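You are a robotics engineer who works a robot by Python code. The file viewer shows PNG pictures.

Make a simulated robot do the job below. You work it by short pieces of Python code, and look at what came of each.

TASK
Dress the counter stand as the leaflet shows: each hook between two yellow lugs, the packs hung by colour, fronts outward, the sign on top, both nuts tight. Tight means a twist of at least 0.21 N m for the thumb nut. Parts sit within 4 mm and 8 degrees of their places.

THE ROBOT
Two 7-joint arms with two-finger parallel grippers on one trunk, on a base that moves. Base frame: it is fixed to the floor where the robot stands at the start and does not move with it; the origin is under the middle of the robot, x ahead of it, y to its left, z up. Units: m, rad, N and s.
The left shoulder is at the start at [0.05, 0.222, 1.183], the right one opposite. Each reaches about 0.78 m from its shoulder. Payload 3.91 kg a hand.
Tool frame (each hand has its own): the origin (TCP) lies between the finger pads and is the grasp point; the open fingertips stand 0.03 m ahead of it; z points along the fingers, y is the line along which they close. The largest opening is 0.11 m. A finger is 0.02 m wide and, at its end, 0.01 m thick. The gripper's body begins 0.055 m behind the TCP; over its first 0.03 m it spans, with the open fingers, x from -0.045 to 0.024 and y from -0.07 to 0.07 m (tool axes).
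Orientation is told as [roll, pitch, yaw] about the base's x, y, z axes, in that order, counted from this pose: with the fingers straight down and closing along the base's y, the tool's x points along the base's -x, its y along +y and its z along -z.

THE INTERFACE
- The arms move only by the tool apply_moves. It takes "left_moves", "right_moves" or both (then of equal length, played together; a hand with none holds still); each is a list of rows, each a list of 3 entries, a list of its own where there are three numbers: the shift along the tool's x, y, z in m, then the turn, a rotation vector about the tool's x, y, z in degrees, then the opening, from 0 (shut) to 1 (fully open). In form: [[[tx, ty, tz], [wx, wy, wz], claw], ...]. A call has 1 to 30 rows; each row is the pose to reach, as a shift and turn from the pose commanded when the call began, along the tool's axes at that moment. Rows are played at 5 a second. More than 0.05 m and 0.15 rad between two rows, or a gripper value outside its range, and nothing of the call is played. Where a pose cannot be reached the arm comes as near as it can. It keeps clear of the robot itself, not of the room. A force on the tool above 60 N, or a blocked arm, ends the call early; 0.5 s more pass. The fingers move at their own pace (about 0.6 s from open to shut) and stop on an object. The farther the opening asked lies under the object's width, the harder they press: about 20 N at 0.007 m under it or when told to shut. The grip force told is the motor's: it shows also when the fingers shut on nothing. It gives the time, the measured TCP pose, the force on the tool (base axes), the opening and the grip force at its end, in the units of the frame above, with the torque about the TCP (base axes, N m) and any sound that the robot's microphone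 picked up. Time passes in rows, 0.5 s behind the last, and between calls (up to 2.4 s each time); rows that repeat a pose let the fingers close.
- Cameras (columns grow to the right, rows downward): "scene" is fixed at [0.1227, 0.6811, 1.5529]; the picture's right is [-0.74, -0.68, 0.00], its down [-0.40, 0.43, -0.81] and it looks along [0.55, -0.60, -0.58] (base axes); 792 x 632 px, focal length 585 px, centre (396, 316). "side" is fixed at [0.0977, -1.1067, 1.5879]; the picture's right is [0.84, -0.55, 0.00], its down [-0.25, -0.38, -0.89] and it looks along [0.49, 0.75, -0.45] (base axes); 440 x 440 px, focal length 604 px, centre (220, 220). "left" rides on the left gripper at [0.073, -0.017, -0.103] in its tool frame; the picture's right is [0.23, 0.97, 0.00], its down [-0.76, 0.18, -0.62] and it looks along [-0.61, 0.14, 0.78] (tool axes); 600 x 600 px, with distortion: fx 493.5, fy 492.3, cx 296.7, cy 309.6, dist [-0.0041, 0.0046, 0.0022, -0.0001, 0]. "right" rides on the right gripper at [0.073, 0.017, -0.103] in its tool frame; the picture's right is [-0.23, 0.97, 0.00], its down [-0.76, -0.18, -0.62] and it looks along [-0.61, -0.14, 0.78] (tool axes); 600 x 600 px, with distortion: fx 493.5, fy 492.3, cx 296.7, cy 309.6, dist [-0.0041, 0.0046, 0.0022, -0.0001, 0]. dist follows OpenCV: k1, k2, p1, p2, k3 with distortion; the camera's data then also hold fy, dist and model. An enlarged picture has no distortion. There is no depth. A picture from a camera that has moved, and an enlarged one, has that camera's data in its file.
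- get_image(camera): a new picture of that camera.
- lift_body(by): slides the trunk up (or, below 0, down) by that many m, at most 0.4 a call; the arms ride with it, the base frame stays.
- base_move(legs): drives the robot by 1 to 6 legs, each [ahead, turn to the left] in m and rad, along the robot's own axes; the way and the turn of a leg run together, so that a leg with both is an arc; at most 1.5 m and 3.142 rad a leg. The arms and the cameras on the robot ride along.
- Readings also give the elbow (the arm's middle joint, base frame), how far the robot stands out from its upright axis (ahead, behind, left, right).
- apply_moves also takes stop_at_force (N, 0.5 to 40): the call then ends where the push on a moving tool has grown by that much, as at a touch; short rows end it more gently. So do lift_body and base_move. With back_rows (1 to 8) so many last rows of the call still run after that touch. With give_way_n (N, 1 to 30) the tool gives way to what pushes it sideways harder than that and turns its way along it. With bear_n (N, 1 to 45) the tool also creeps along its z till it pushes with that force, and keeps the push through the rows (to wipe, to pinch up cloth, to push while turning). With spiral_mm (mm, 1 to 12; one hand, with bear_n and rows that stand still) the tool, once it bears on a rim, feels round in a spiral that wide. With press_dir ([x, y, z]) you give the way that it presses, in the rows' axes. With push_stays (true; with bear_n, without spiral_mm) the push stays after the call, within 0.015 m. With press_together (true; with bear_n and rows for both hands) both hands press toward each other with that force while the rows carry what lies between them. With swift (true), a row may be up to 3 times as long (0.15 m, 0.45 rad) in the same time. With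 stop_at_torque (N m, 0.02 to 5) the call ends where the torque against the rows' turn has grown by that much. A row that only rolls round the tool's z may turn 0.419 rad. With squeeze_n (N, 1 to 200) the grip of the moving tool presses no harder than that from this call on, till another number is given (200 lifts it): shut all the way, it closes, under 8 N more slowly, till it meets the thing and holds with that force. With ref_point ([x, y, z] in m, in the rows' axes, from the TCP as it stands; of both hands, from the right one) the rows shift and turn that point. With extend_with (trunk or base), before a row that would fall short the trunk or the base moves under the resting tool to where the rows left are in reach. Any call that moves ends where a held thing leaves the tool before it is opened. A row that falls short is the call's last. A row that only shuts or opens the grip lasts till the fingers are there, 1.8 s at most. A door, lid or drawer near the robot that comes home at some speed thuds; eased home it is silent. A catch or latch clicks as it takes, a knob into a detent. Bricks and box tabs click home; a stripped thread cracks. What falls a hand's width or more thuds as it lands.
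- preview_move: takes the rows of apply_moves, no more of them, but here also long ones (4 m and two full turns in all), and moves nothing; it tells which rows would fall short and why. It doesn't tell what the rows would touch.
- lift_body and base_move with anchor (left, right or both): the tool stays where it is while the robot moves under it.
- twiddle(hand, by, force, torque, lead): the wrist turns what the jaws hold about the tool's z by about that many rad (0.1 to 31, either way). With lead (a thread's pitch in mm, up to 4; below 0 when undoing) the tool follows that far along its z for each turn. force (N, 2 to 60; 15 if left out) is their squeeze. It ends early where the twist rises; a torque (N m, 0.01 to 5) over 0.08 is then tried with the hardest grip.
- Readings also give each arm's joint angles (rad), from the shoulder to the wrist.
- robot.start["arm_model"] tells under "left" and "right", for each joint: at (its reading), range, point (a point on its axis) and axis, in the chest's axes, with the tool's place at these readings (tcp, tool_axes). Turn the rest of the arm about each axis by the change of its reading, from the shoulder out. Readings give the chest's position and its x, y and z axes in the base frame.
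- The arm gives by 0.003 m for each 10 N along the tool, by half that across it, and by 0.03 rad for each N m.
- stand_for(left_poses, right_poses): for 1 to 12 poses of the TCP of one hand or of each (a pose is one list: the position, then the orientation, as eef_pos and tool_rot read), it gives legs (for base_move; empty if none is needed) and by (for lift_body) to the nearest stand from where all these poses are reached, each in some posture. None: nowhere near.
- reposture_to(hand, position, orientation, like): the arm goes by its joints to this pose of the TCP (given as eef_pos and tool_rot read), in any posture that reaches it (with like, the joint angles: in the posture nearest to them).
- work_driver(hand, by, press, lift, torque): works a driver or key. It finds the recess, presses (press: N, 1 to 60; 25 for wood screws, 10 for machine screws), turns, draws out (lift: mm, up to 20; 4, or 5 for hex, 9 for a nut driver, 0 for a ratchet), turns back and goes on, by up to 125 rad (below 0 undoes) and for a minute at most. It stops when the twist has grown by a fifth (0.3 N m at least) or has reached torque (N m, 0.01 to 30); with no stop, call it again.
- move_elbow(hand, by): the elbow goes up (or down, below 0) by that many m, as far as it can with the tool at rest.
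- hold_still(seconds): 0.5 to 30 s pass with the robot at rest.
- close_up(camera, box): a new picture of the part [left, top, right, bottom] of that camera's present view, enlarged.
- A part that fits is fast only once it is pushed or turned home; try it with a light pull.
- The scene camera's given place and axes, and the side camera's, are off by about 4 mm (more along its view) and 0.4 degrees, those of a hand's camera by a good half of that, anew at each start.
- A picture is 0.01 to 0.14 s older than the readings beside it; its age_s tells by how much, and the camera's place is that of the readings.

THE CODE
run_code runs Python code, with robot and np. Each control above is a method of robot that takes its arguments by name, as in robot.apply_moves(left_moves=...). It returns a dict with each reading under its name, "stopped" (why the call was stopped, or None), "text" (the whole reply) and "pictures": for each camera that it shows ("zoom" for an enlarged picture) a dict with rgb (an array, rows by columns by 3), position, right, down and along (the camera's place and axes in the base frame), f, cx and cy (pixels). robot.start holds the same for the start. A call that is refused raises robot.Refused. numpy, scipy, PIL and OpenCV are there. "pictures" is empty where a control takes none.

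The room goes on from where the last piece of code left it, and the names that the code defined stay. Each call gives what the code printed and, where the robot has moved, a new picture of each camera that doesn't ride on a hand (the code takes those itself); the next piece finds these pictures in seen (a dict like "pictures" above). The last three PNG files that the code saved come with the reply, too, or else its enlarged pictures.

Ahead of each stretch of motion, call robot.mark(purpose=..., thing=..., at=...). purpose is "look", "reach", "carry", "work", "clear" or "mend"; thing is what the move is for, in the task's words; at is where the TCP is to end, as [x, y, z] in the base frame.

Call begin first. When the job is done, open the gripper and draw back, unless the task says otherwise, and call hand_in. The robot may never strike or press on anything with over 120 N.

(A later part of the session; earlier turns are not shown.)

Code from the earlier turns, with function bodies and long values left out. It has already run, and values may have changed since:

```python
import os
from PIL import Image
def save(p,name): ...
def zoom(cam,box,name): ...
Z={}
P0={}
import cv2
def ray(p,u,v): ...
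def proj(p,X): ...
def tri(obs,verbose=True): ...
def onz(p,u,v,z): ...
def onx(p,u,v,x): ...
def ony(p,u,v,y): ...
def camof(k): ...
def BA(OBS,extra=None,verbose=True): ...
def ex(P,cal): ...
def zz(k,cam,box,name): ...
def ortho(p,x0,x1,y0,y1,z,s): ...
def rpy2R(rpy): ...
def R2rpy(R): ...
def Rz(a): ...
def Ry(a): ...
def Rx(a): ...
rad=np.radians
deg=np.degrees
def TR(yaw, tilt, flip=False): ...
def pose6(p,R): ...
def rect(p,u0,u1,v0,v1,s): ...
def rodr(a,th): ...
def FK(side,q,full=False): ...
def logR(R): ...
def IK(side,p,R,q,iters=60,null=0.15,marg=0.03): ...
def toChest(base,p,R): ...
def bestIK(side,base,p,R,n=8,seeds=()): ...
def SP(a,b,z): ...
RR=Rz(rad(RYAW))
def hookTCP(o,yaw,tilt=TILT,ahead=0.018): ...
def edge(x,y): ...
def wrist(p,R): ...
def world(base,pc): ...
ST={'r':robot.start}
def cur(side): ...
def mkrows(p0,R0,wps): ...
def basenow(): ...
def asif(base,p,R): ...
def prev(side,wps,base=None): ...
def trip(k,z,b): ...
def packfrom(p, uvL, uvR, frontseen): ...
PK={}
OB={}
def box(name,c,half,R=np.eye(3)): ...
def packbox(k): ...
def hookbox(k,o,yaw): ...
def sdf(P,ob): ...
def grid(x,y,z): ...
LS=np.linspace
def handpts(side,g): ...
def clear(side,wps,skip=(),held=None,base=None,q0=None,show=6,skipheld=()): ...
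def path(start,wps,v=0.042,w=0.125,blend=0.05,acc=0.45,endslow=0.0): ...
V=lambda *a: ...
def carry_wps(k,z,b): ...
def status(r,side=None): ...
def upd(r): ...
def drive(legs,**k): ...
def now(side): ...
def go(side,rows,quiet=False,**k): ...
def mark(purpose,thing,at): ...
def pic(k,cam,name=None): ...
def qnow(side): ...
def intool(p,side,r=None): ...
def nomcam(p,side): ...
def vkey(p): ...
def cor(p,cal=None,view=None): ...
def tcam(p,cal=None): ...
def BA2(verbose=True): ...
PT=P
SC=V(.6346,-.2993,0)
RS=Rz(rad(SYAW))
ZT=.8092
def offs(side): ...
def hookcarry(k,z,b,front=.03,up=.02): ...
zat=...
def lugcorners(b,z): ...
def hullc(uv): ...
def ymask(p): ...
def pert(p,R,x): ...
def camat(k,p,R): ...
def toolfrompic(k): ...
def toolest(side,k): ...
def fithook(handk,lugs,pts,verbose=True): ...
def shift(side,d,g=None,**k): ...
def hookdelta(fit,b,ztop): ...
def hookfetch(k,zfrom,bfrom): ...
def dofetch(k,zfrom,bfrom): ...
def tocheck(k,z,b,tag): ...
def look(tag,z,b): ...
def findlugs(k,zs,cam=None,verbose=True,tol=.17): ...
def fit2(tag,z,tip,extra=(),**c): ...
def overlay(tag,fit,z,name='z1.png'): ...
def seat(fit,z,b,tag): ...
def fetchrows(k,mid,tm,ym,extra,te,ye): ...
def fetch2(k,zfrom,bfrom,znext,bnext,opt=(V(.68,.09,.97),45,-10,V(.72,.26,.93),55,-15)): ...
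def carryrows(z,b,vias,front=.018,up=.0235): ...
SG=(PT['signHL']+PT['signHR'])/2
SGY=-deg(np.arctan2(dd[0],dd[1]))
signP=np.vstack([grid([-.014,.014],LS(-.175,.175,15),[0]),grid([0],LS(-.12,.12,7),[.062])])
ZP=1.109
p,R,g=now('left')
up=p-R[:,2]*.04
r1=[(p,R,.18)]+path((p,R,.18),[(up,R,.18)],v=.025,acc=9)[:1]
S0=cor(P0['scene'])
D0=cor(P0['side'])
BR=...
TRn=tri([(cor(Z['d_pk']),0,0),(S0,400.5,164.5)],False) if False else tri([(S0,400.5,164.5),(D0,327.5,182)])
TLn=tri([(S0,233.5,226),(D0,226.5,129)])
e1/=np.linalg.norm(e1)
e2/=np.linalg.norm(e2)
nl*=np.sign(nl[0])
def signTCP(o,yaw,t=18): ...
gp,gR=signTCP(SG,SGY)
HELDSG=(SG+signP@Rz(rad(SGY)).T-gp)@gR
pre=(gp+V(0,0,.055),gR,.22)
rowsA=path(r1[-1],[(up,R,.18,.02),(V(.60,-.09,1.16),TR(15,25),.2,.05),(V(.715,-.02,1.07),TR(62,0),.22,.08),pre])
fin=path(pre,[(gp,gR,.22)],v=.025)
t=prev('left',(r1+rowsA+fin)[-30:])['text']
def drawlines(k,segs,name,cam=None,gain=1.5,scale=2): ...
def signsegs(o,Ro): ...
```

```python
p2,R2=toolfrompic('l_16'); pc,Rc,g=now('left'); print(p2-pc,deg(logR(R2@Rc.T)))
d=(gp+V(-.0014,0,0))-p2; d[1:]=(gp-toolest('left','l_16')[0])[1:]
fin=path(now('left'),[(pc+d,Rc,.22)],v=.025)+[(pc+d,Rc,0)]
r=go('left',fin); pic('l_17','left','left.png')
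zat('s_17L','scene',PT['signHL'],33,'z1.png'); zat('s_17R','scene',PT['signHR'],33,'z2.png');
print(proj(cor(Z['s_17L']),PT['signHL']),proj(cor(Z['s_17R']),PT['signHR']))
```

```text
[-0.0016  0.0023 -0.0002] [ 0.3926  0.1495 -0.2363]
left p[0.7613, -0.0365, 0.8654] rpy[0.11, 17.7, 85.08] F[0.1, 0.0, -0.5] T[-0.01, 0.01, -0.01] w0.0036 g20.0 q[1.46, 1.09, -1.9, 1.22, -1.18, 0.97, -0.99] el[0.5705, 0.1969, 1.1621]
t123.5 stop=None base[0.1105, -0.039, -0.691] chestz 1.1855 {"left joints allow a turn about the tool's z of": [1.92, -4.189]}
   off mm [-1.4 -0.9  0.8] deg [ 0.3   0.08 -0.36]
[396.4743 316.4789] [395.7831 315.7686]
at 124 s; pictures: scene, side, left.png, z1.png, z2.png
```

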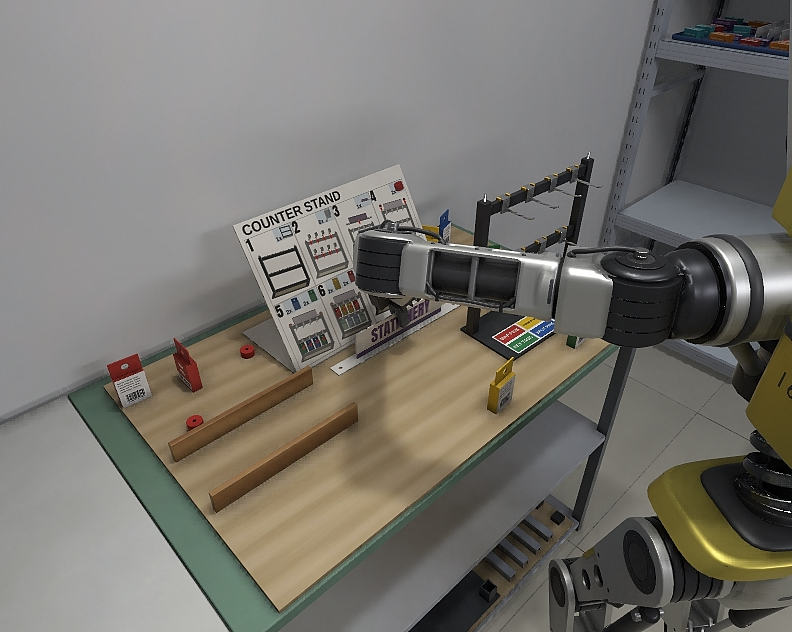

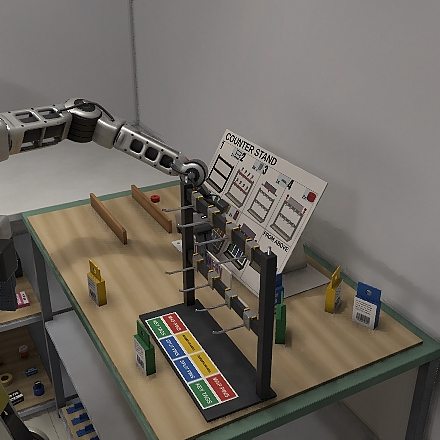

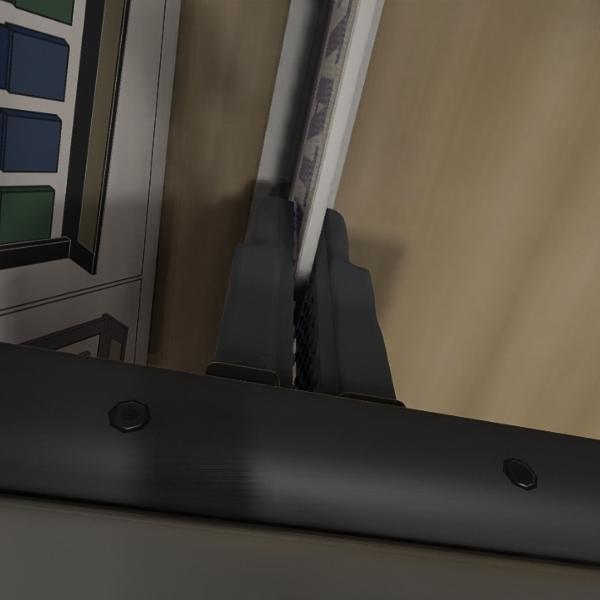

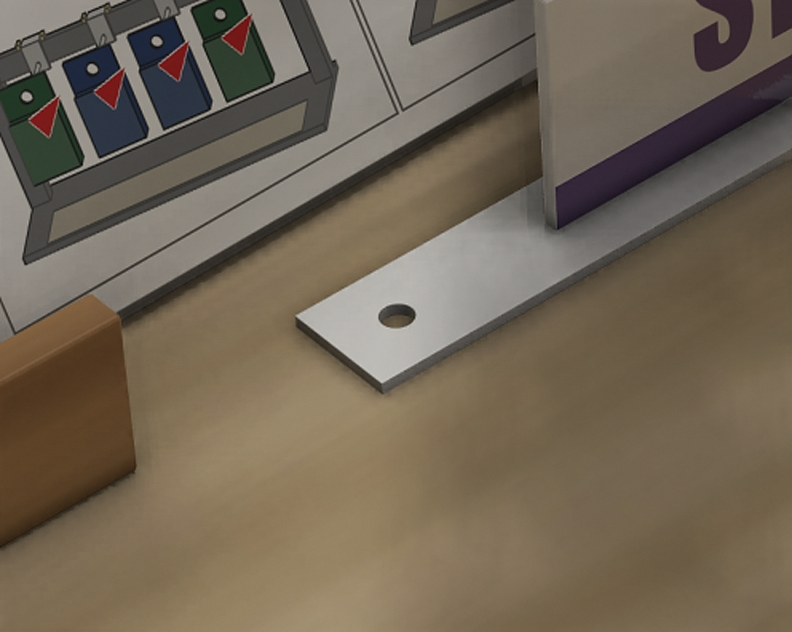

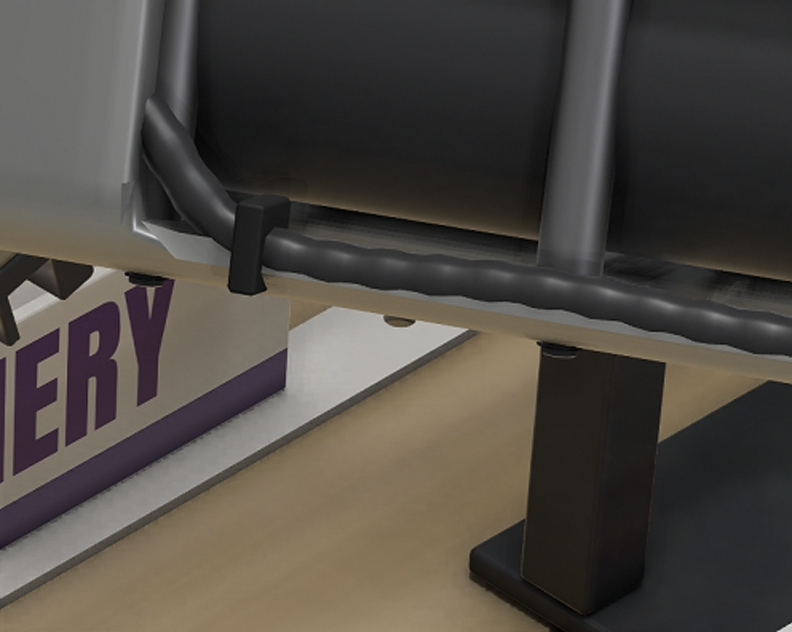

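```python
pc,Rc,g=now('left'); Rs0=Rz(rad(SGY-.15)); o0=SG+V(-.0004,0,0)
def signpose(o,Rs): 
    D=Rs@Rs0.T; return o+D@(pc-o0),D@Rc
hp,hR=signpose(SP(0,0,1.129),RS)
rows=path((pc,Rc,0),[(pc+V(-.004,0,.06),Rc,0,.02),(V(pc[0]-.025,pc[1]-.005,hp[2]+.025),Rc,0,.06),(hp+V(.008,.02,.02),hR,0,.03),(hp,hR,0)],v=.038,acc=.35,endslow=.4)
OB.pop('sign');OB.pop('strip')
clear('left',rows,held=HELDSG,base=basenow(),q0=qnow('left'),skipheld=['table'],show=8); t=prev('left',rows)['text']; print(t)
if 'every row' in t:
    mark('carry','sign',hp-V(0,0,.02)); r=go('left',rows)
    pic('l_18','left','t.png')
    for s,n in[(1,'L'),(-1,'R')]:
        zat('s_18'+n,'scene',SP(0,s*.155,1.125),22,'t.png'); zat('d_18'+n,'side',SP(0,s*.155,1.125),22,'t.png')
    os.remove('t.png')
    def sheet(keys,name,size=None):
        ims=[np.asarray(Z[k]['rgb']) for k in keys]; h=max(i.shape[0] for i in ims)
        Image.fromarray(np.hstack([np.pad(i,((0,h-i.shape[0]),(0,0),(0,0))) for i in ims])).save(name)
    sheet(['s_18L','d_18L'],'z1.png'); sheet(['s_18R','d_18R'],'z2.png'); save(Z['l_18'],'left.png')
```

```text
n=20 clear: held-studR 13@19, held-studL 15@18, held-postR 20@19, held-postL 21@19, body-leaflet 24@0, held-lfoot 25@0, held-leaflet 25@0, held-barU 28@19
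  ik err 0.0000 margin 0.24@10 [ 2.02  1.02 -1.56  1.26 -1.26  1.77 -0.64] end [ 1.95  0.48 -1.62  1.1  -1.22  1.53 -0.33]
every row is in reach
left p[0.6361, -0.2949, 1.184] rpy[0.34, 18.05, 83.65] F[0.5, -0.5, -1.2] T[0.03, -0.02, -0.03] w0.0037 g20.2 q[2.0, 0.46, -1.71, 1.08, -1.14, 1.5, -0.35] el[0.5534, 0.0309, 1.2926]
t128.0 stop=None base[0.1105, -0.039, -0.691] chestz 1.1808 {"left joints allow a turn about the tool's z of": [2.618, -3.665]}
   off mm [ 0.3  0.2 -0.4] deg [-0.01  0.33 -0.04]
at 128 s; pictures: scene, side, z1.png, z2.png, left.png
```

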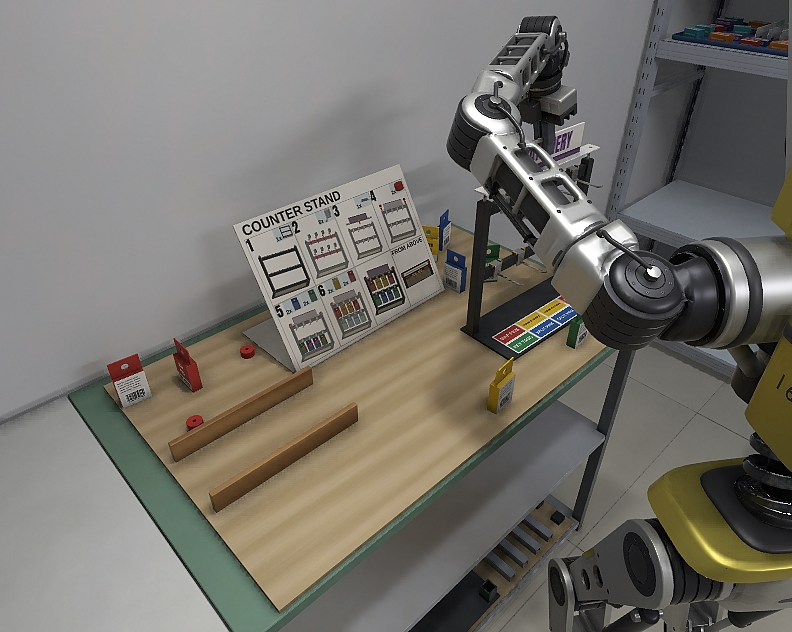

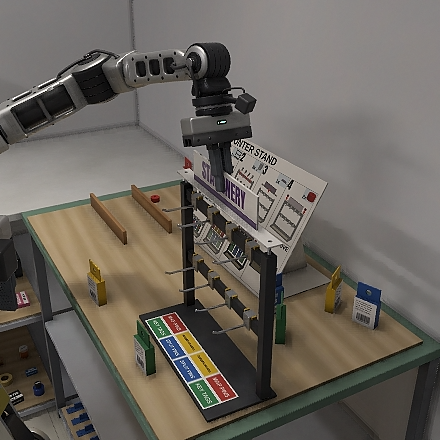

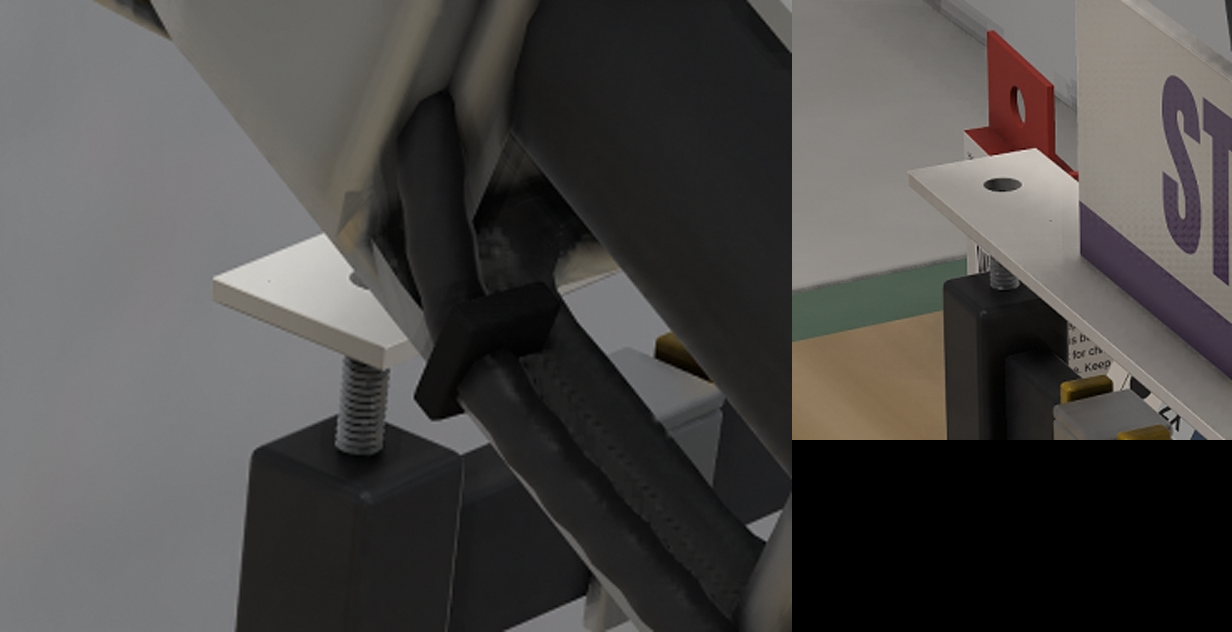

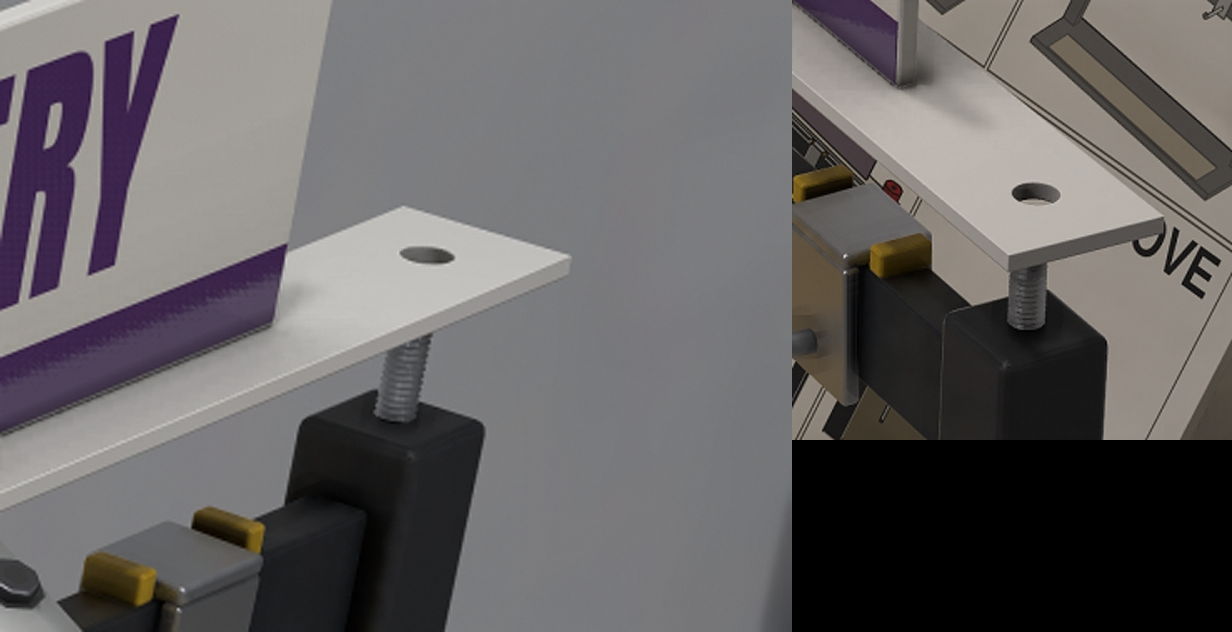

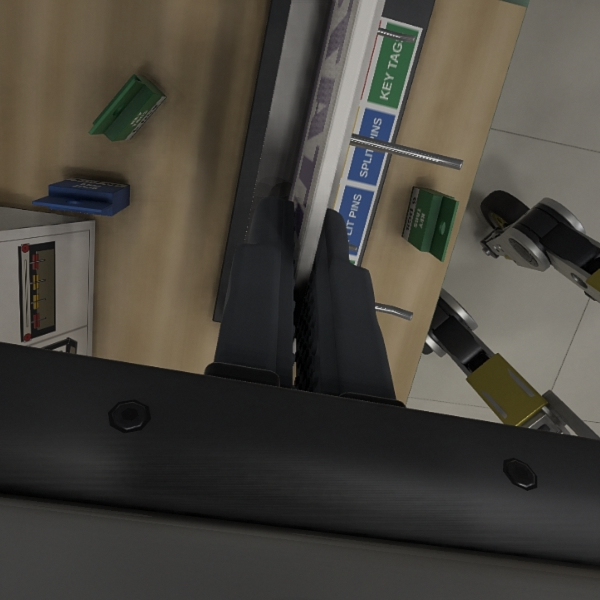

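```python
def st(X): return (RS.T@(X-SC)*1000).round(1)
def t2(tag,a,b): return tri([(cor(Z['s_'+tag]),*a),(cor(Z['d_'+tag]),*b)])
hR_=t2('18R',(427,255),(244,194)); sR=t2('18R',(396,416),(234,324))
cF=t2('18L',(385,349),(117,173)); cB=t2('18L',(214,278),(243,149)); sL=t2('18L',(359,448),(213,285))
cRF=t2('18R',(571,256),(217,255)); cRB=t2('18R',(404,206),(371,217))
hL_=onz(cor(Z['d_18L']),210,184,(cF[2]+cB[2])/2)
for n,X in dict(holeR=hR_,studR=sR,cRF=cRF,cRB=cRB,cF=cF,cB=cB,holeL=hL_,studL=sL).items(): print(n,st(X))
```

```text
[ 0.6167 -0.4591  1.1324] res mm [np.float64(0.1), np.float64(0.1)]
[ 0.6163 -0.4585  1.1089] res mm [np.float64(0.1), np.float64(0.1)]
[ 0.6405 -0.1252  1.1308] res mm [np.float64(0.0), np.float64(0.0)]
[ 0.668  -0.128   1.1309] res mm [np.float64(0.0), np.float64(0.0)]
[ 0.6529 -0.1405  1.109 ] res mm [np.float64(0.2), np.float64(0.2)]
[ 0.6012 -0.4724  1.1326] res mm [np.float64(0.2), np.float64(0.2)]
[ 0.6287 -0.4756  1.1324] res mm [np.float64(0.1), np.float64(0.1)]
holeR [   0.4 -160.8 1132.4]
studR [  -0.  -160.3 1108.9]
cRF [ -13.4 -175.8 1132.6]
cRB [  14.3 -175.8 1132.4]
cF [ -14.1  173.6 1130.8]
cB [  13.6  174.  1130.9]
holeL [   0.2  160.1 1130.9]
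studL [   0.   159.9 1109. ]
at 128 s; pictures: none, as the robot has not moved
```

```python
pc,Rc,g=now('left'); o=SP(0,0,1.129)
D=RS@Rx(rad(.29))@Rz(rad(-.11))@RS.T
def at(f,dz):
    Df=cv2.Rodrigues(logR(D)*f)[0]; return (o+Df@(pc-o)+RS@V(-.0001,.0008,0)*f+V(0,0,-dz),Df@Rc,0)
rows=[at(.7,.001),at(1,.003)]+[at(1,dz) for dz in(.006,.009,.012,.015,.018,.020,.0215)]
z0=cur('left')[0][2]
r=go('left',rows,stop_at_force=6); print(z0-cur('left')[0][2])
for s,n in[(1,'L'),(-1,'R')]:
    zat('s_19'+n,'scene',SP(0,s*.155,1.115),22,'t.png'); zat('d_19'+n,'side',SP(0,s*.155,1.115),22,'t.png')
os.remove('t.png'); sheet(['s_19L','d_19L'],'z1.png'); sheet(['s_19R','d_19R'],'z2.png')
```

```text
left p[0.6347, -0.2947, 1.1659] rpy[-0.11, 17.7, 83.42] F[0.4, 0.9, 3.6] T[0.09, 0.01, 0.05] w0.0037 g20.0 q[1.99, 0.48, -1.75, 1.14, -1.14, 1.45, -0.34] el[0.5558, 0.0343, 1.2921]
t130.0 stop=None base[0.1105, -0.039, -0.691] chestz 1.1811 {"left joints allow a turn about the tool's z of": [2.618, -3.665]}
   off mm [-1.1 -0.1  3. ] deg [-0.01 -0.11 -0.02]
0.018100000000000005
at 130 s; pictures: scene, side, z1.png, z2.png
```

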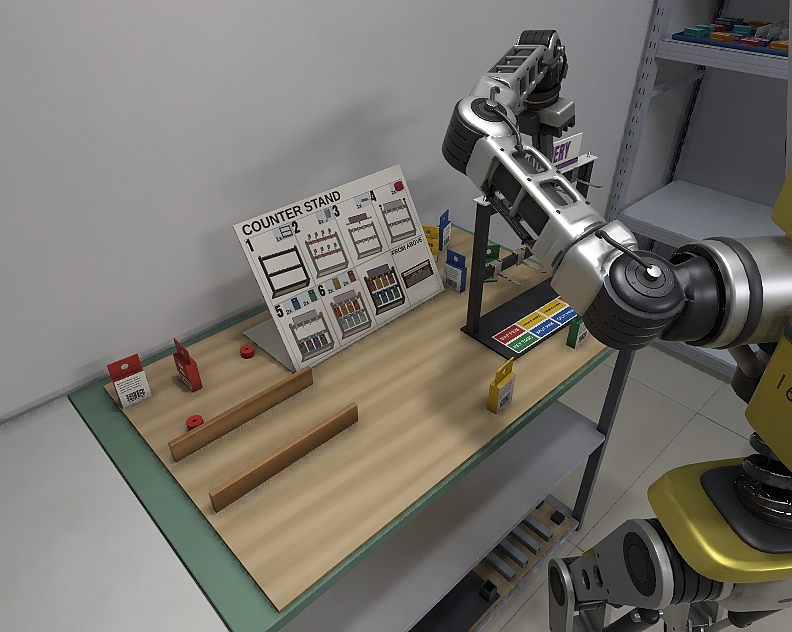

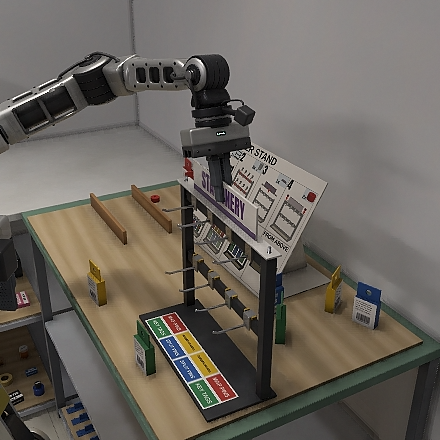

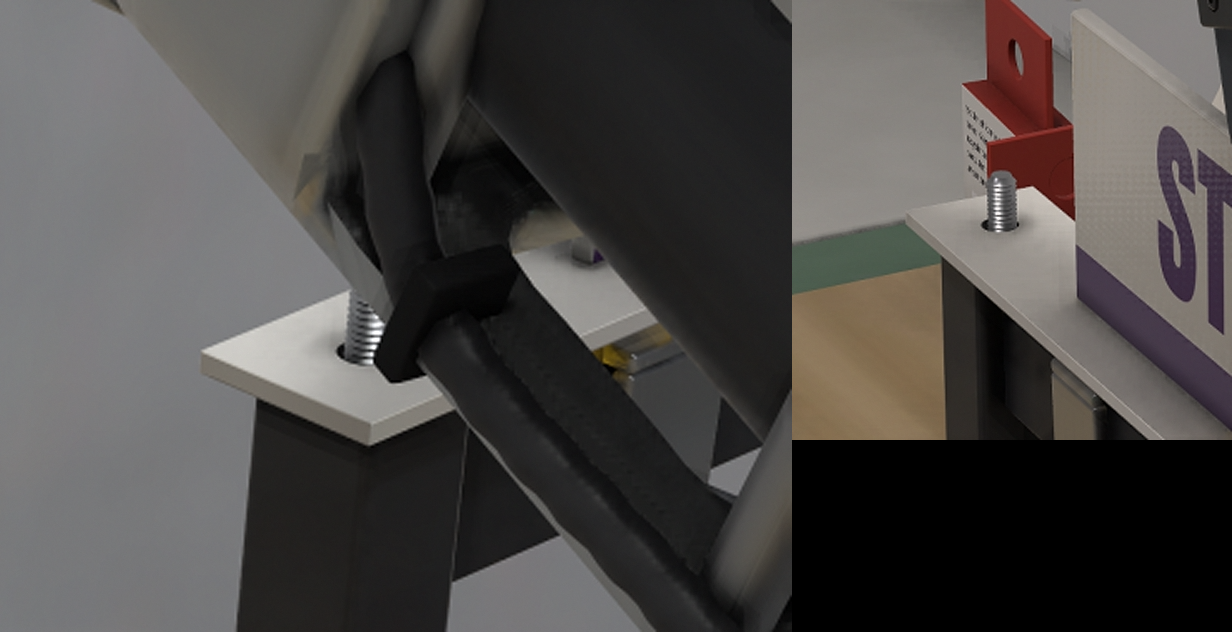

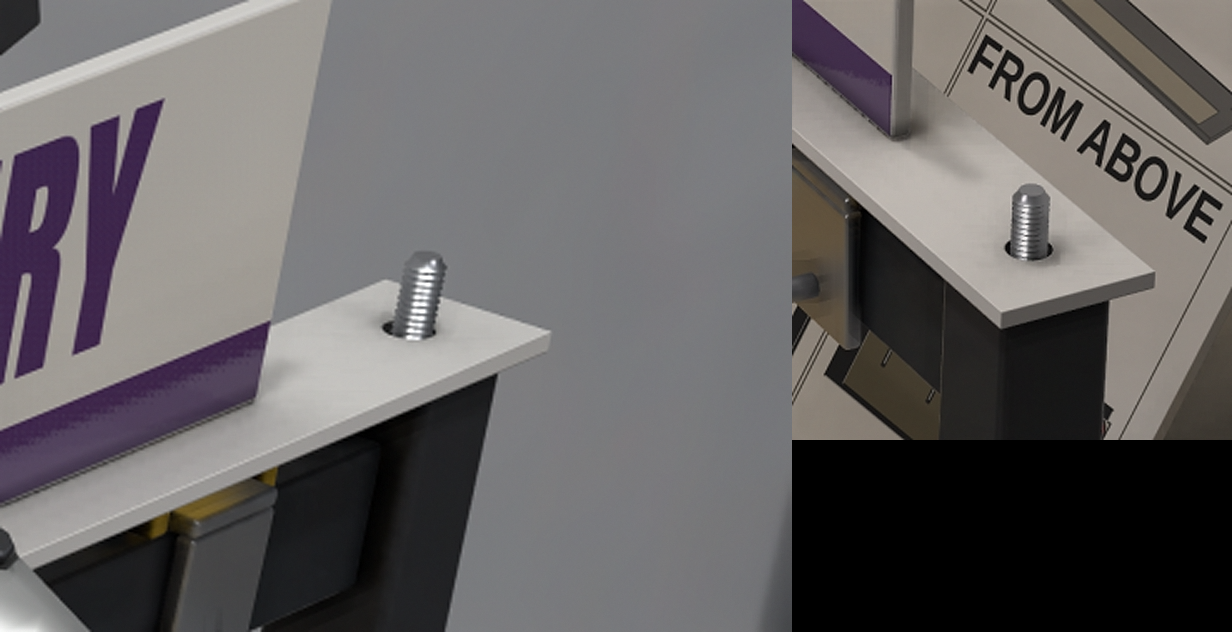

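```python
pic('r_19','right','right.png')
zz('s_19sh','scene',[590,130,792,420],'z1.png')
pic('l_19','left','left.png');
```

```text
at 130 s; pictures: right.png, z1.png, left.png
```

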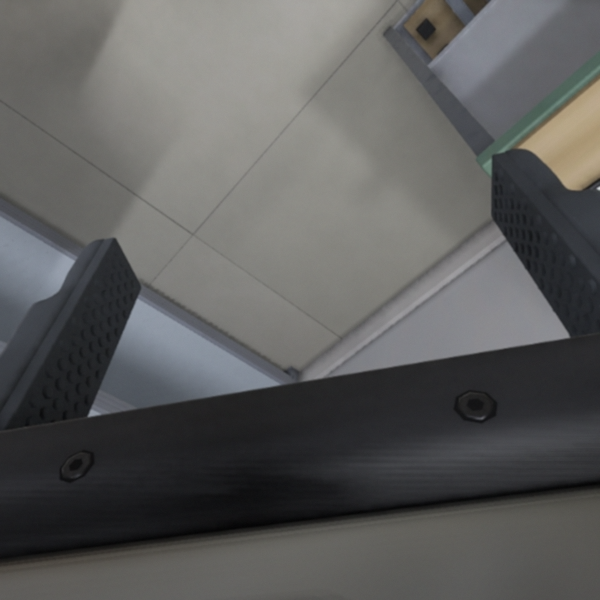

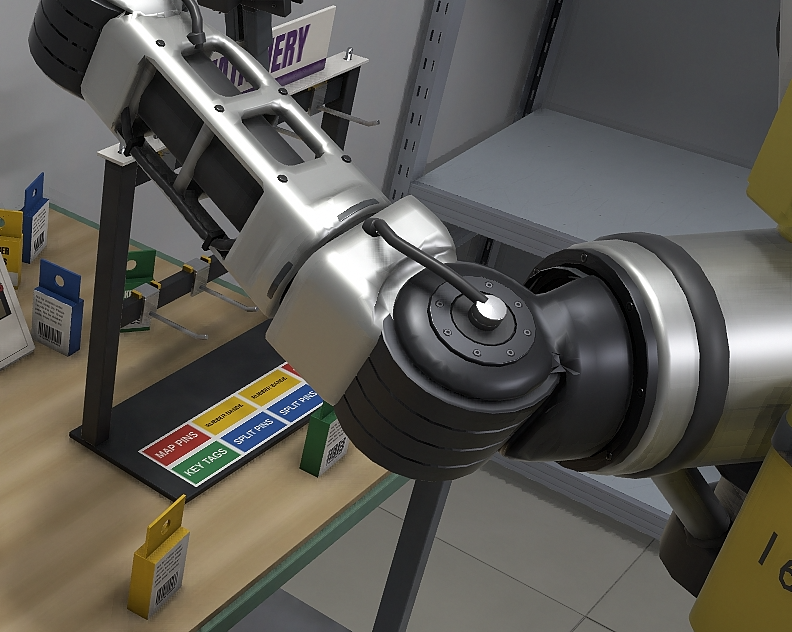

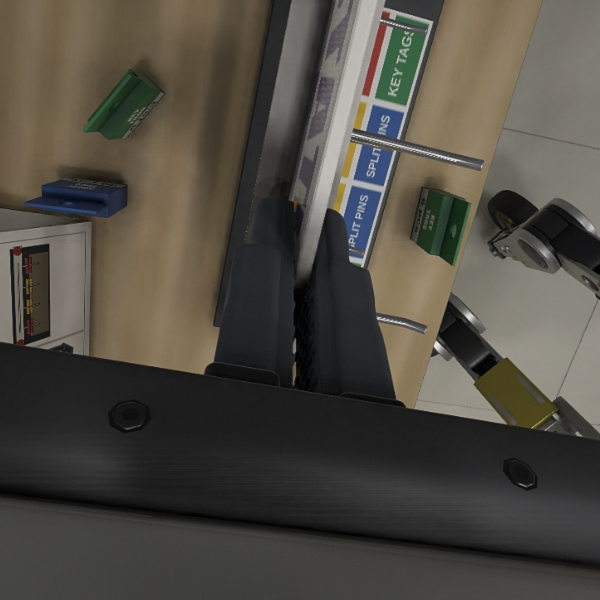

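```python
c=cor(Z['r_19']); s=cor(Z['s_19sh'])
for z in(0,.08):
    print(z,'shelf',onz(c,0,197,z),onz(c,140,283,z),onz(c,290,373,z),'| scene',onz(s,500,455,z),onz(s,660,522,z))
print('wall',onz(c,305,368,0),onz(c,400,295,0),onz(c,490,222,0),'leg',onz(c,385,34,0))
print('board front',onx(s,411,185,.93),onx(s,411,185,.95))
print('green edge',[onz(cor(Z['l_1']),u,v,.803).round(3) for u,v in[(135,101),(250,45),(340,8)]],[onz(cor(P0['left']),u,v,.803).round(3) for u,v in[(100,5),(350,88),(598,172)]])
print('counter',onz(D0,0,216,.795),onz(D0,20,213,.795),onz(D0,0,222,.795))
h=cor(Z['l_19'])
print('R wheel',onz(h,508,210,.07),'R knee',onz(h,560,222,.55),onz(h,560,222,.65),'L knee',onz(h,455,322,.55),onz(h,455,322,.65))
s2=cor(dict(seen['scene'],cam='scene')); print(tri([(h,455,322),(s2,568,585)]))
```

```text
0 shelf [-0.1572 -1.441   0.    ] [ 0.2919 -1.4768  0.    ] [ 0.9212 -1.5172  0.    ] | scene [ 0.6224 -1.551   0.    ] [ 0.322  -1.5524  0.    ]
0.08 shelf [-0.1391 -1.3788  0.08  ] [ 0.282  -1.4123  0.08  ] [ 0.8722 -1.4502  0.08  ] | scene [ 0.5964 -1.4359  0.08  ] [ 0.3114 -1.4372  0.08  ]
wall [ 0.9495 -1.4626  0.    ] [ 0.9888 -1.0082  0.    ] [ 1.0082 -0.6562  0.    ] leg [ 0.4245 -0.486   0.    ]
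board front [ 0.93   -1.5714  0.4774] [ 0.95   -1.6268  0.4509]
green edge [array([ 0.405, -0.482,  0.803]), array([ 0.412, -0.351,  0.803]), array([ 0.422, -0.262,  0.803])] [array([ 0.431, -0.188,  0.803]), array([0.446, 0.056, 0.803]), array([0.466, 0.352, 0.803])]
counter [0.4322 0.5739 0.795 ] [0.4873 0.5616 0.795 ] [0.4214 0.5348 0.795 ]
R wheel [ 0.0079 -0.1899  0.07  ] R knee [ 0.1727 -0.2366  0.55  ] [ 0.2374 -0.2496  0.65  ] L knee [ 0.3014 -0.0563  0.55  ] [ 0.3485 -0.0939  0.65  ]
[ 0.2735 -0.0143  0.4581] res mm [np.float64(16.7), np.float64(16.7)]
[ 0.2735 -0.0143  0.4581]
at 130 s; pictures: none, as the robot has not moved
```

```python
def standpose(r):
    if r.get('legs') is None: return None
    x,y,h=ST['r']['robot x, y, heading']
    for a,t in r['legs']:
        if abs(t)<1e-6: x+=a*np.cos(h); y+=a*np.sin(h)
        else: x+=a/t*(np.sin(h+t)-np.sin(h)); y-=a/t*(np.cos(h+t)-np.cos(h)); h+=t
    return round(x,3),round(y,3),round(deg(h)),r['by']
for p in [V(-1.0,0.2,1.1),V(-1.2,0.2,1.1),V(-1.2,-.5,1.1),V(-1.0,-1.0,1.1),V(0.1,.95,1.0),V(0.3,1.0,1.0),V(.85,.6,.95)]:
    print(p,standpose(robot.stand_for(left_poses=[pose6(p,TR(0,0))])))
c=tcam(Z['l_3'])
for uv in [(272,197),(255,215),(250,243),(238,244),(218,362),(207,370),(208,376),(346,225),(349,264),(368,269),(392,396),(403,403)]:
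    print(uv,(onx(c,*uv,.0098)*1000).round(1))
```

```text
[-1.   0.2  1.1] (np.float64(-0.734), np.float64(-0.119), -25, 0.0)
[-1.2  0.2  1.1] (np.float64(-0.946), np.float64(-0.139), -25, 0.0)
[-1.2 -0.5  1.1] (np.float64(-1.252), np.float64(-0.274), -40, 0.0)
[-1.  -1.   1.1] (np.float64(-1.232), np.float64(-0.485), -100, 0.0)
[0.1  0.95 1.  ] (np.float64(0.08), np.float64(0.278), -10, 0.0)
[0.3 1.  1. ] (np.float64(0.08), np.float64(0.278), -10, 0.0)
[0.85 0.6  0.95] None
(272, 197) [ 9.8 -9.3 29.6]
(255, 215) [  9.8 -13.4  16.7]
(250, 243) [  9.8 -13.6   2. ]
(238, 244) [  9.8 -16.4   0.5]
(218, 362) [  9.8 -16.2 -39.8]
(207, 370) [  9.8 -17.8 -42.1]
(208, 376) [  9.8 -17.4 -43.4]
(346, 225) [ 9.8 12.4 22.1]
(349, 264) [ 9.8 11.5  1.6]
(368, 269) [ 9.8 16.4  1.1]
(392, 396) [  9.8  16.  -41. ]
(403, 403) [  9.8  17.9 -42.3]
at 130 s; pictures: scene, side
```

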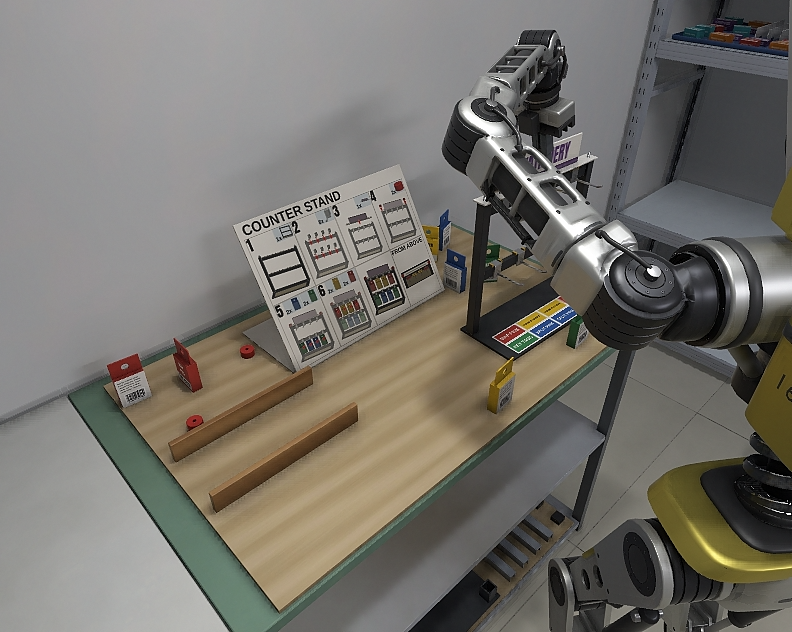

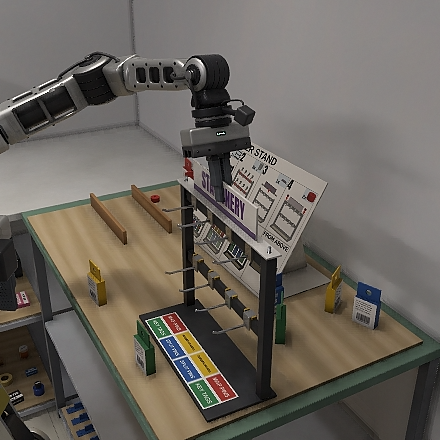

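```python
box('sign',SP(0,0,ZP+.032),[.002,.12,.03],RS); box('strip',SP(0,0,ZP+.00125),[.014,.175,.00125],RS)
for s,n in[(1,'L'),(-1,'R')]: box('post'+n,SP(0,s*.16,.96),[.01,.01,.149],RS)
box('wall',[1.155,0,1.0],[0.1,2.0,1.0],RR); box('counter',[0.4,0.87,0.4],[0.7,0.3,0.4],RR); box('shelf',[.3,-1.62,1],[.7,.2,1],RR)
ZTAB=.9025
PK['Y1']=packfrom(Z['s_y'],(152.5,390.5),(235.5,314.5),False)
PK['R1']=packfrom(Z['s_red'],(55,236),(197,182),False)
PK['R2']=packfrom(Z['s_red'],(368,108),(433,168),True)
PK['B1']=packfrom(Z['s_pk'],(232,309),(336,353),False)
PK['B2']=packfrom(Z['l_10y'],(192,365),(58,363),False)
PK['Y2']=packfrom(Z['l_10y'],(398,405),(294,354),True)
PK['G1']=packfrom(Z['l_1lab'],(349,172),(234,221),False); PK['G2']=packfrom(Z['l_1lug'],(444,372),(324,352),True)
def packbox(k): 
    R=Rz(rad(PK[k]['yaw'])); box(k,PK[k]['c']+[0,0,ZT+.0305],[.01,.026,.0305],R); box(k+'t',PK[k]['c']+[0,0,ZT+.077],[.0015,.026,.0165],R)
for k in PK: packbox(k); print(k,PK[k])
NA=PT['nutA']*[1,1,0]; NB=PT['nutB']*[1,1,0]
box('nutA',NA+[0,0,ZT+.007],[.013,.013,.007]); box('nutB',NB+[0,0,ZT+.007],[.013,.013,.007])
def grasp(contact,R,ahead=.015): return contact-R[:,2]*ahead,R
T={'nutA':(NA+[0,0,ZT+.0325],TR(-5,0)),'studL':(SP(0,.16,1.153),TR(-5,0)),
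   'R2':grasp(PK['R2']['c']+[0,0,ZT+.048],TR(PK['R2']['yaw']+90,30)),
   'R1':grasp(PK['R1']['c']+[0,0,ZT+.048],TR(PK['R1']['yaw']-180,38)),
   'nutB':grasp(NB+[0,0,ZT+.008],TR(-35,22),.029)}
for base in[(.145,.235,rad(-60),1.182),(.145,.235,rad(-75),1.182),(.145,.235,rad(-90),1.182)]:
    print(np.round(base,2))
    for k,(p,R) in T.items():
        o=bestIK('left',base,p,R,n=8,seeds=[qnow('left')]); sh=world(base,V(.05,.2222,0))
        print(' ',k,'d %.3f'%np.linalg.norm(wrist(p,R)-sh),[(round(m,2),q.round(2).tolist()) for m,q in o[:2]])
for k,(p,R) in T.items(): print(k,end=''); clear('left',[(p,R,.45 if k!='R1' else .7)],skip=[k,k+'t'])
```

```text
Y1 {'c': array([ 0.4929, -0.0067,  0.    ]), 'yaw': np.float64(-178.44922647240338), 'w': np.float64(0.052055054310576325)}
R1 {'c': array([0.9889, 0.4273, 0.    ]), 'yaw': np.float64(169.6193447302154), 'w': np.float64(0.051278130547647564)}
R2 {'c': array([0.9519, 0.3364, 0.    ]), 'yaw': np.float64(-93.43246537460143), 'w': np.float64(0.05143423720576011)}
B1 {'c': array([ 0.7902, -0.2574,  0.    ]), 'yaw': np.float64(89.79711546649662), 'w': np.float64(0.051152799106066904)}
B2 {'c': array([ 0.9388, -0.3984,  0.    ]), 'yaw': np.float64(-159.0248965959113), 'w': np.float64(0.058333500297307335)}
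Y2 {'c': array([ 0.9215, -0.3157,  0.    ]), 'yaw': np.float64(-59.56777975040998), 'w': np.float64(0.05143569009835385)}
G1 {'c': array([ 0.4797, -0.2665,  0.    ]), 'yaw': np.float64(176.86241346851074), 'w': np.float64(0.051423632528487626)}
G2 {'c': array([ 0.7551, -0.3342,  0.    ]), 'yaw': np.float64(-38.41102201929698), 'w': np.float64(0.05204543593026656)}
[ 0.14  0.24 -1.05  1.18]
  nutA d 0.517 [(np.float64(0.71), [0.22, 1.69, -1.07, 1.12, 2.15, -0.9, 0.22]), (np.float64(0.62), [1.3, 0.65, 1.95, 1.12, 1.68, 1.29, 2.28])]
  studL d 0.554 [(np.float64(0.24), [1.96, 0.44, -1.81, 0.81, -1.27, 1.76, -1.82]), (np.float64(0.22), [1.93, 0.45, -1.74, 0.81, 1.81, -1.79, 1.32])]
  R2 d 0.511 [(np.float64(0.88), [1.08, 0.48, 1.69, 1.17, -0.76, -1.12, -0.79]), (np.float64(0.73), [-0.42, 1.19, 0.44, 1.17, 0.99, -0.97, 0.55])]
  R1 d 0.548 [(np.float64(0.83), [-0.13, 0.95, 0.89, 0.87, 0.8, -0.97, -0.23]), (np.float64(0.38), [-0.77, 1.71, -0.46, 0.87, 0.23, 0.27, 2.27])]
  nutB d 0.540 [(np.float64(0.9), [0.99, 1.36, -1.46, 0.94, 1.78, -0.75, -0.05]), (np.float64(0.79), [1.14, 0.44, 1.67, 0.94, -0.86, -1.22, -1.08])]
[ 0.14  0.24 -1.31  1.18]
  nutA d 0.521 [(np.float64(0.46), [1.92, 1.23, 2.1, 1.09, 0.97, 0.91, 2.28]), (np.float64(0.39), [1.38, 1.09, 2.17, 1.09, 1.45, 1.15, 2.18])]
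  studL d 0.502 [(np.float64(0.22), [-0.74, 2.34, 0.69, 1.22, -0.99, 1.57, -1.75]), (np.float64(0.2), [2.08, 0.94, -1.84, 1.22, -1.34, 1.81, -1.64])]
  R2 d 0.509 [(np.float64(0.75), [-0.38, 0.76, 1.28, 1.18, 0.55, -1.26, 0.07]), (np.float64(0.64), [-0.51, 0.79, 1.22, 1.18, 0.67, -1.2, 0.16])]
  R1 d 0.558 [(np.float64(0.73), [-0.23, 1.62, -1.73, 0.77, 1.36, 0.59, 1.71]), (np.float64(0.73), [-0.37, 1.62, -1.61, 0.77, 1.39, 0.6, 1.71])]
  nutB d 0.529 [(np.float64(0.74), [-0.41, 0.97, 0.85, 1.03, 1.01, -1.19, -0.23]), (np.float64(0.58), [0.72, 0.68, 1.65, 1.03, -0.44, -1.43, -1.03])]
[ 0.14  0.24 -1.57  1.18]
  nutA d 0.546 [(np.float64(0.7), [2.27, 1.62, 1.5, 0.89, 1.17, 1.08, 2.22]), (np.float64(0.53), [-0.63, 1.52, -1.92, 0.89, -1.94, -1.09, -0.93])]
  studL d 0.462 [(np.float64(0.42), [-0.13, 2.09, 0.11, 1.47, 2.08, -1.59, 1.45]), (np.float64(0.27), [2.5, 0.09, 2.15, 1.47, 0.5, 1.27, -2.74])]
  R2 d 0.528 [(np.float64(0.81), [2.1, 1.48, 1.75, 1.04, -1.43, -0.74, -1.26]), (np.float64(0.66), [-0.49, 1.66, -1.84, 1.04, 1.63, 0.69, 1.87])]
  R1 d 0.587 [(np.float64(0.14), [2.22, 2.06, 0.92, 0.17, -0.87, -0.87, -1.05]), (np.float64(0.14), [-0.98, 1.09, -1.8, 0.17, -1.22, -0.85, -1.07])]
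  nutB d 0.540 [(np.float64(0.77), [-0.13, 1.7, -1.79, 0.94, 1.01, 0.68, 1.77]), (np.float64(0.67), [2.26, 1.43, 1.9, 0.94, 1.26, 0.77, 1.7])]
nutA  n=1 clear: finger-table 3@0, finger-rackB 32@0, body-R2t 36@0, body-R2 45@0, body-rackB 49@0, flange-R2t 63@0
studL  n=1 clear: finger-sign -1@0, finger-strip 12@0, finger-postL 20@0, finger-barU 20@0, finger-hkS1.099_0.108 22@0, body-sign 37@0
R2  n=1 clear: finger-table 30@0, finger-R1 34@0, finger-R1t 38@0, body-R1t 44@0, cam-rackB 51@0, body-R1 68@0
R1  n=1 clear: body-R2t 28@0, finger-table 30@0, finger-R2 30@0, body-R2 37@0, finger-R2t 38@0, cam-rackB 40@0
nutB  n=1 clear: body-leaflet -0@0, finger-table 3@0, finger-lfoot 4@0, flange-leaflet 13@0, finger-leaflet 24@0, body-R2 30@0
at 130 s; pictures: none, as the robot has not moved
```

```python
def minclear(side,p,R,g,skip=()):
    best=(9,None)
    for k,(P_,r_) in handpts(side,g).items():
        W_=P_@R.T+p
        for n,ob in OB.items():
            if n in skip: continue
            d=sdf(W_,ob).min()-r_
            if d<best[0]: best=(d,k+'-'+n)
    return best
def nutgrasp(N,yaw,tilt,flip,z=None):
    R=TR(yaw,tilt,flip); t=rad(abs(tilt)); fwd=Rz(rad(yaw))@V(1,0,0)
    tipc=N+V(0,0,(ZT if z is None else z)+.0028+.009*np.sin(t))+fwd*.003*np.sign(tilt)
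    return tipc-R[:,2]*.03,R
BL=(.145,.235,rad(-68),1.182); sh=world(BL,V(.05,.2222,0))
for flip in[False,True]:
  for tilt in[20,30,40]:
    s=''
    for yaw in[-30,-45,-60,-75,-90]:
        p,R=nutgrasp(NB,yaw,tilt,flip); d,n=minclear('left',p,R,.36,skip=['nutB','table','lfoot','R2','R2t'])
        s+=' | %d: %.0f %s d%.3f'%(yaw,d*1000,n[:4],np.linalg.norm(wrist(p,R)-sh))
    print(flip,tilt,s)
zat('s_nB','scene',NB+[0,0,ZT],33,'z1.png'); print(onz(cor(Z['s_red']),686,85,ZT+.003),onz(cor(Z['s_red']),792,170,ZT+.003))
```

```text
False 20  | -30: -1 body d0.536 | -45: -1 body d0.547 | -60: -2 body d0.561 | -75: 2 body d0.578 | -90: 10 body d0.596
False 30  | -30: -2 body d0.512 | -45: -1 body d0.528 | -60: 3 body d0.550 | -75: 9 body d0.575 | -90: 27 body d0.602
False 40  | -30: -2 cam- d0.494 | -45: 0 body d0.516 | -60: 6 body d0.545 | -75: 25 body d0.577 | -90: 36 cam- d0.612
True 20  | -30: -1 body d0.536 | -45: -2 body d0.547 | -60: -1 body d0.561 | -75: 12 body d0.578 | -90: 13 cam- d0.596
True 30  | -30: -2 body d0.512 | -45: 0 body d0.528 | -60: 8 body d0.550 | -75: 23 cam- d0.575 | -90: 20 cam- d0.602
True 40  | -30: -1 body d0.494 | -45: 0 body d0.516 | -60: 20 body d0.545 | -75: 40 body d0.577 | -90: 41 cam- d0.612
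[1.0069 0.1818 0.8122] [0.9234 0.1869 0.8122]
at 130 s; pictures: z1.png
```

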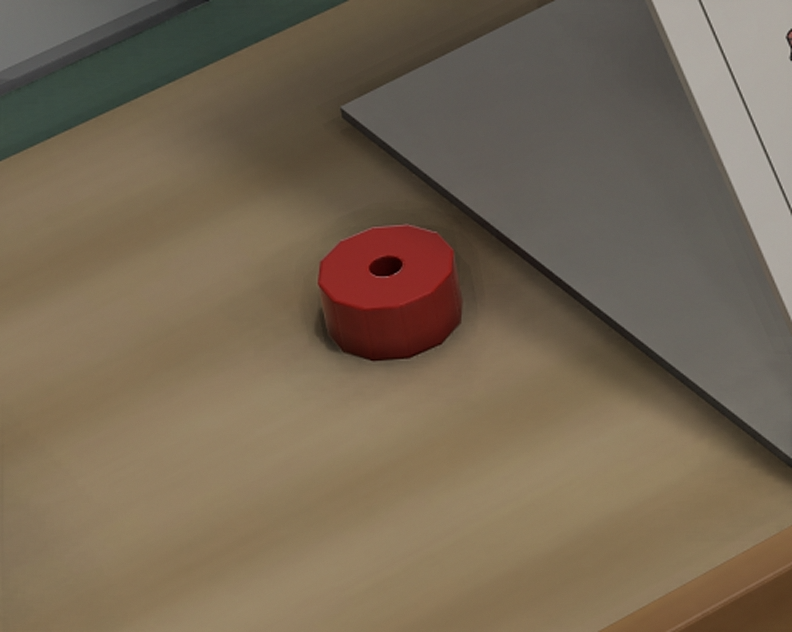

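```python
p,R=toolest('left','l_19')
zat('d_g','side',p-R[:,2]*.09,62,'t.png'); zat('s_g','scene',p-R[:,2]*.09,62,'t.png'); os.remove('t.png')
def boxsegs(p,R,x,y,z):
    C=lambda i,j,k:p+R@V(x[i],y[j],z[k])
    return [[C(0,0,k),C(1,0,k),C(1,1,k),C(0,1,k),C(0,0,k)] for k in(0,1)]+[[C(i,j,0),C(i,j,1)] for i in(0,1) for j in(0,1)]
sg=boxsegs(p,R,(-.045,.024),(-.07,.07),(-.055,-.085))
drawlines('d_g',sg,'z1.png',scale=2); drawlines('s_g',sg,'z2.png',scale=1)
```

```text
at 130 s; pictures: z1.png, z2.png
```

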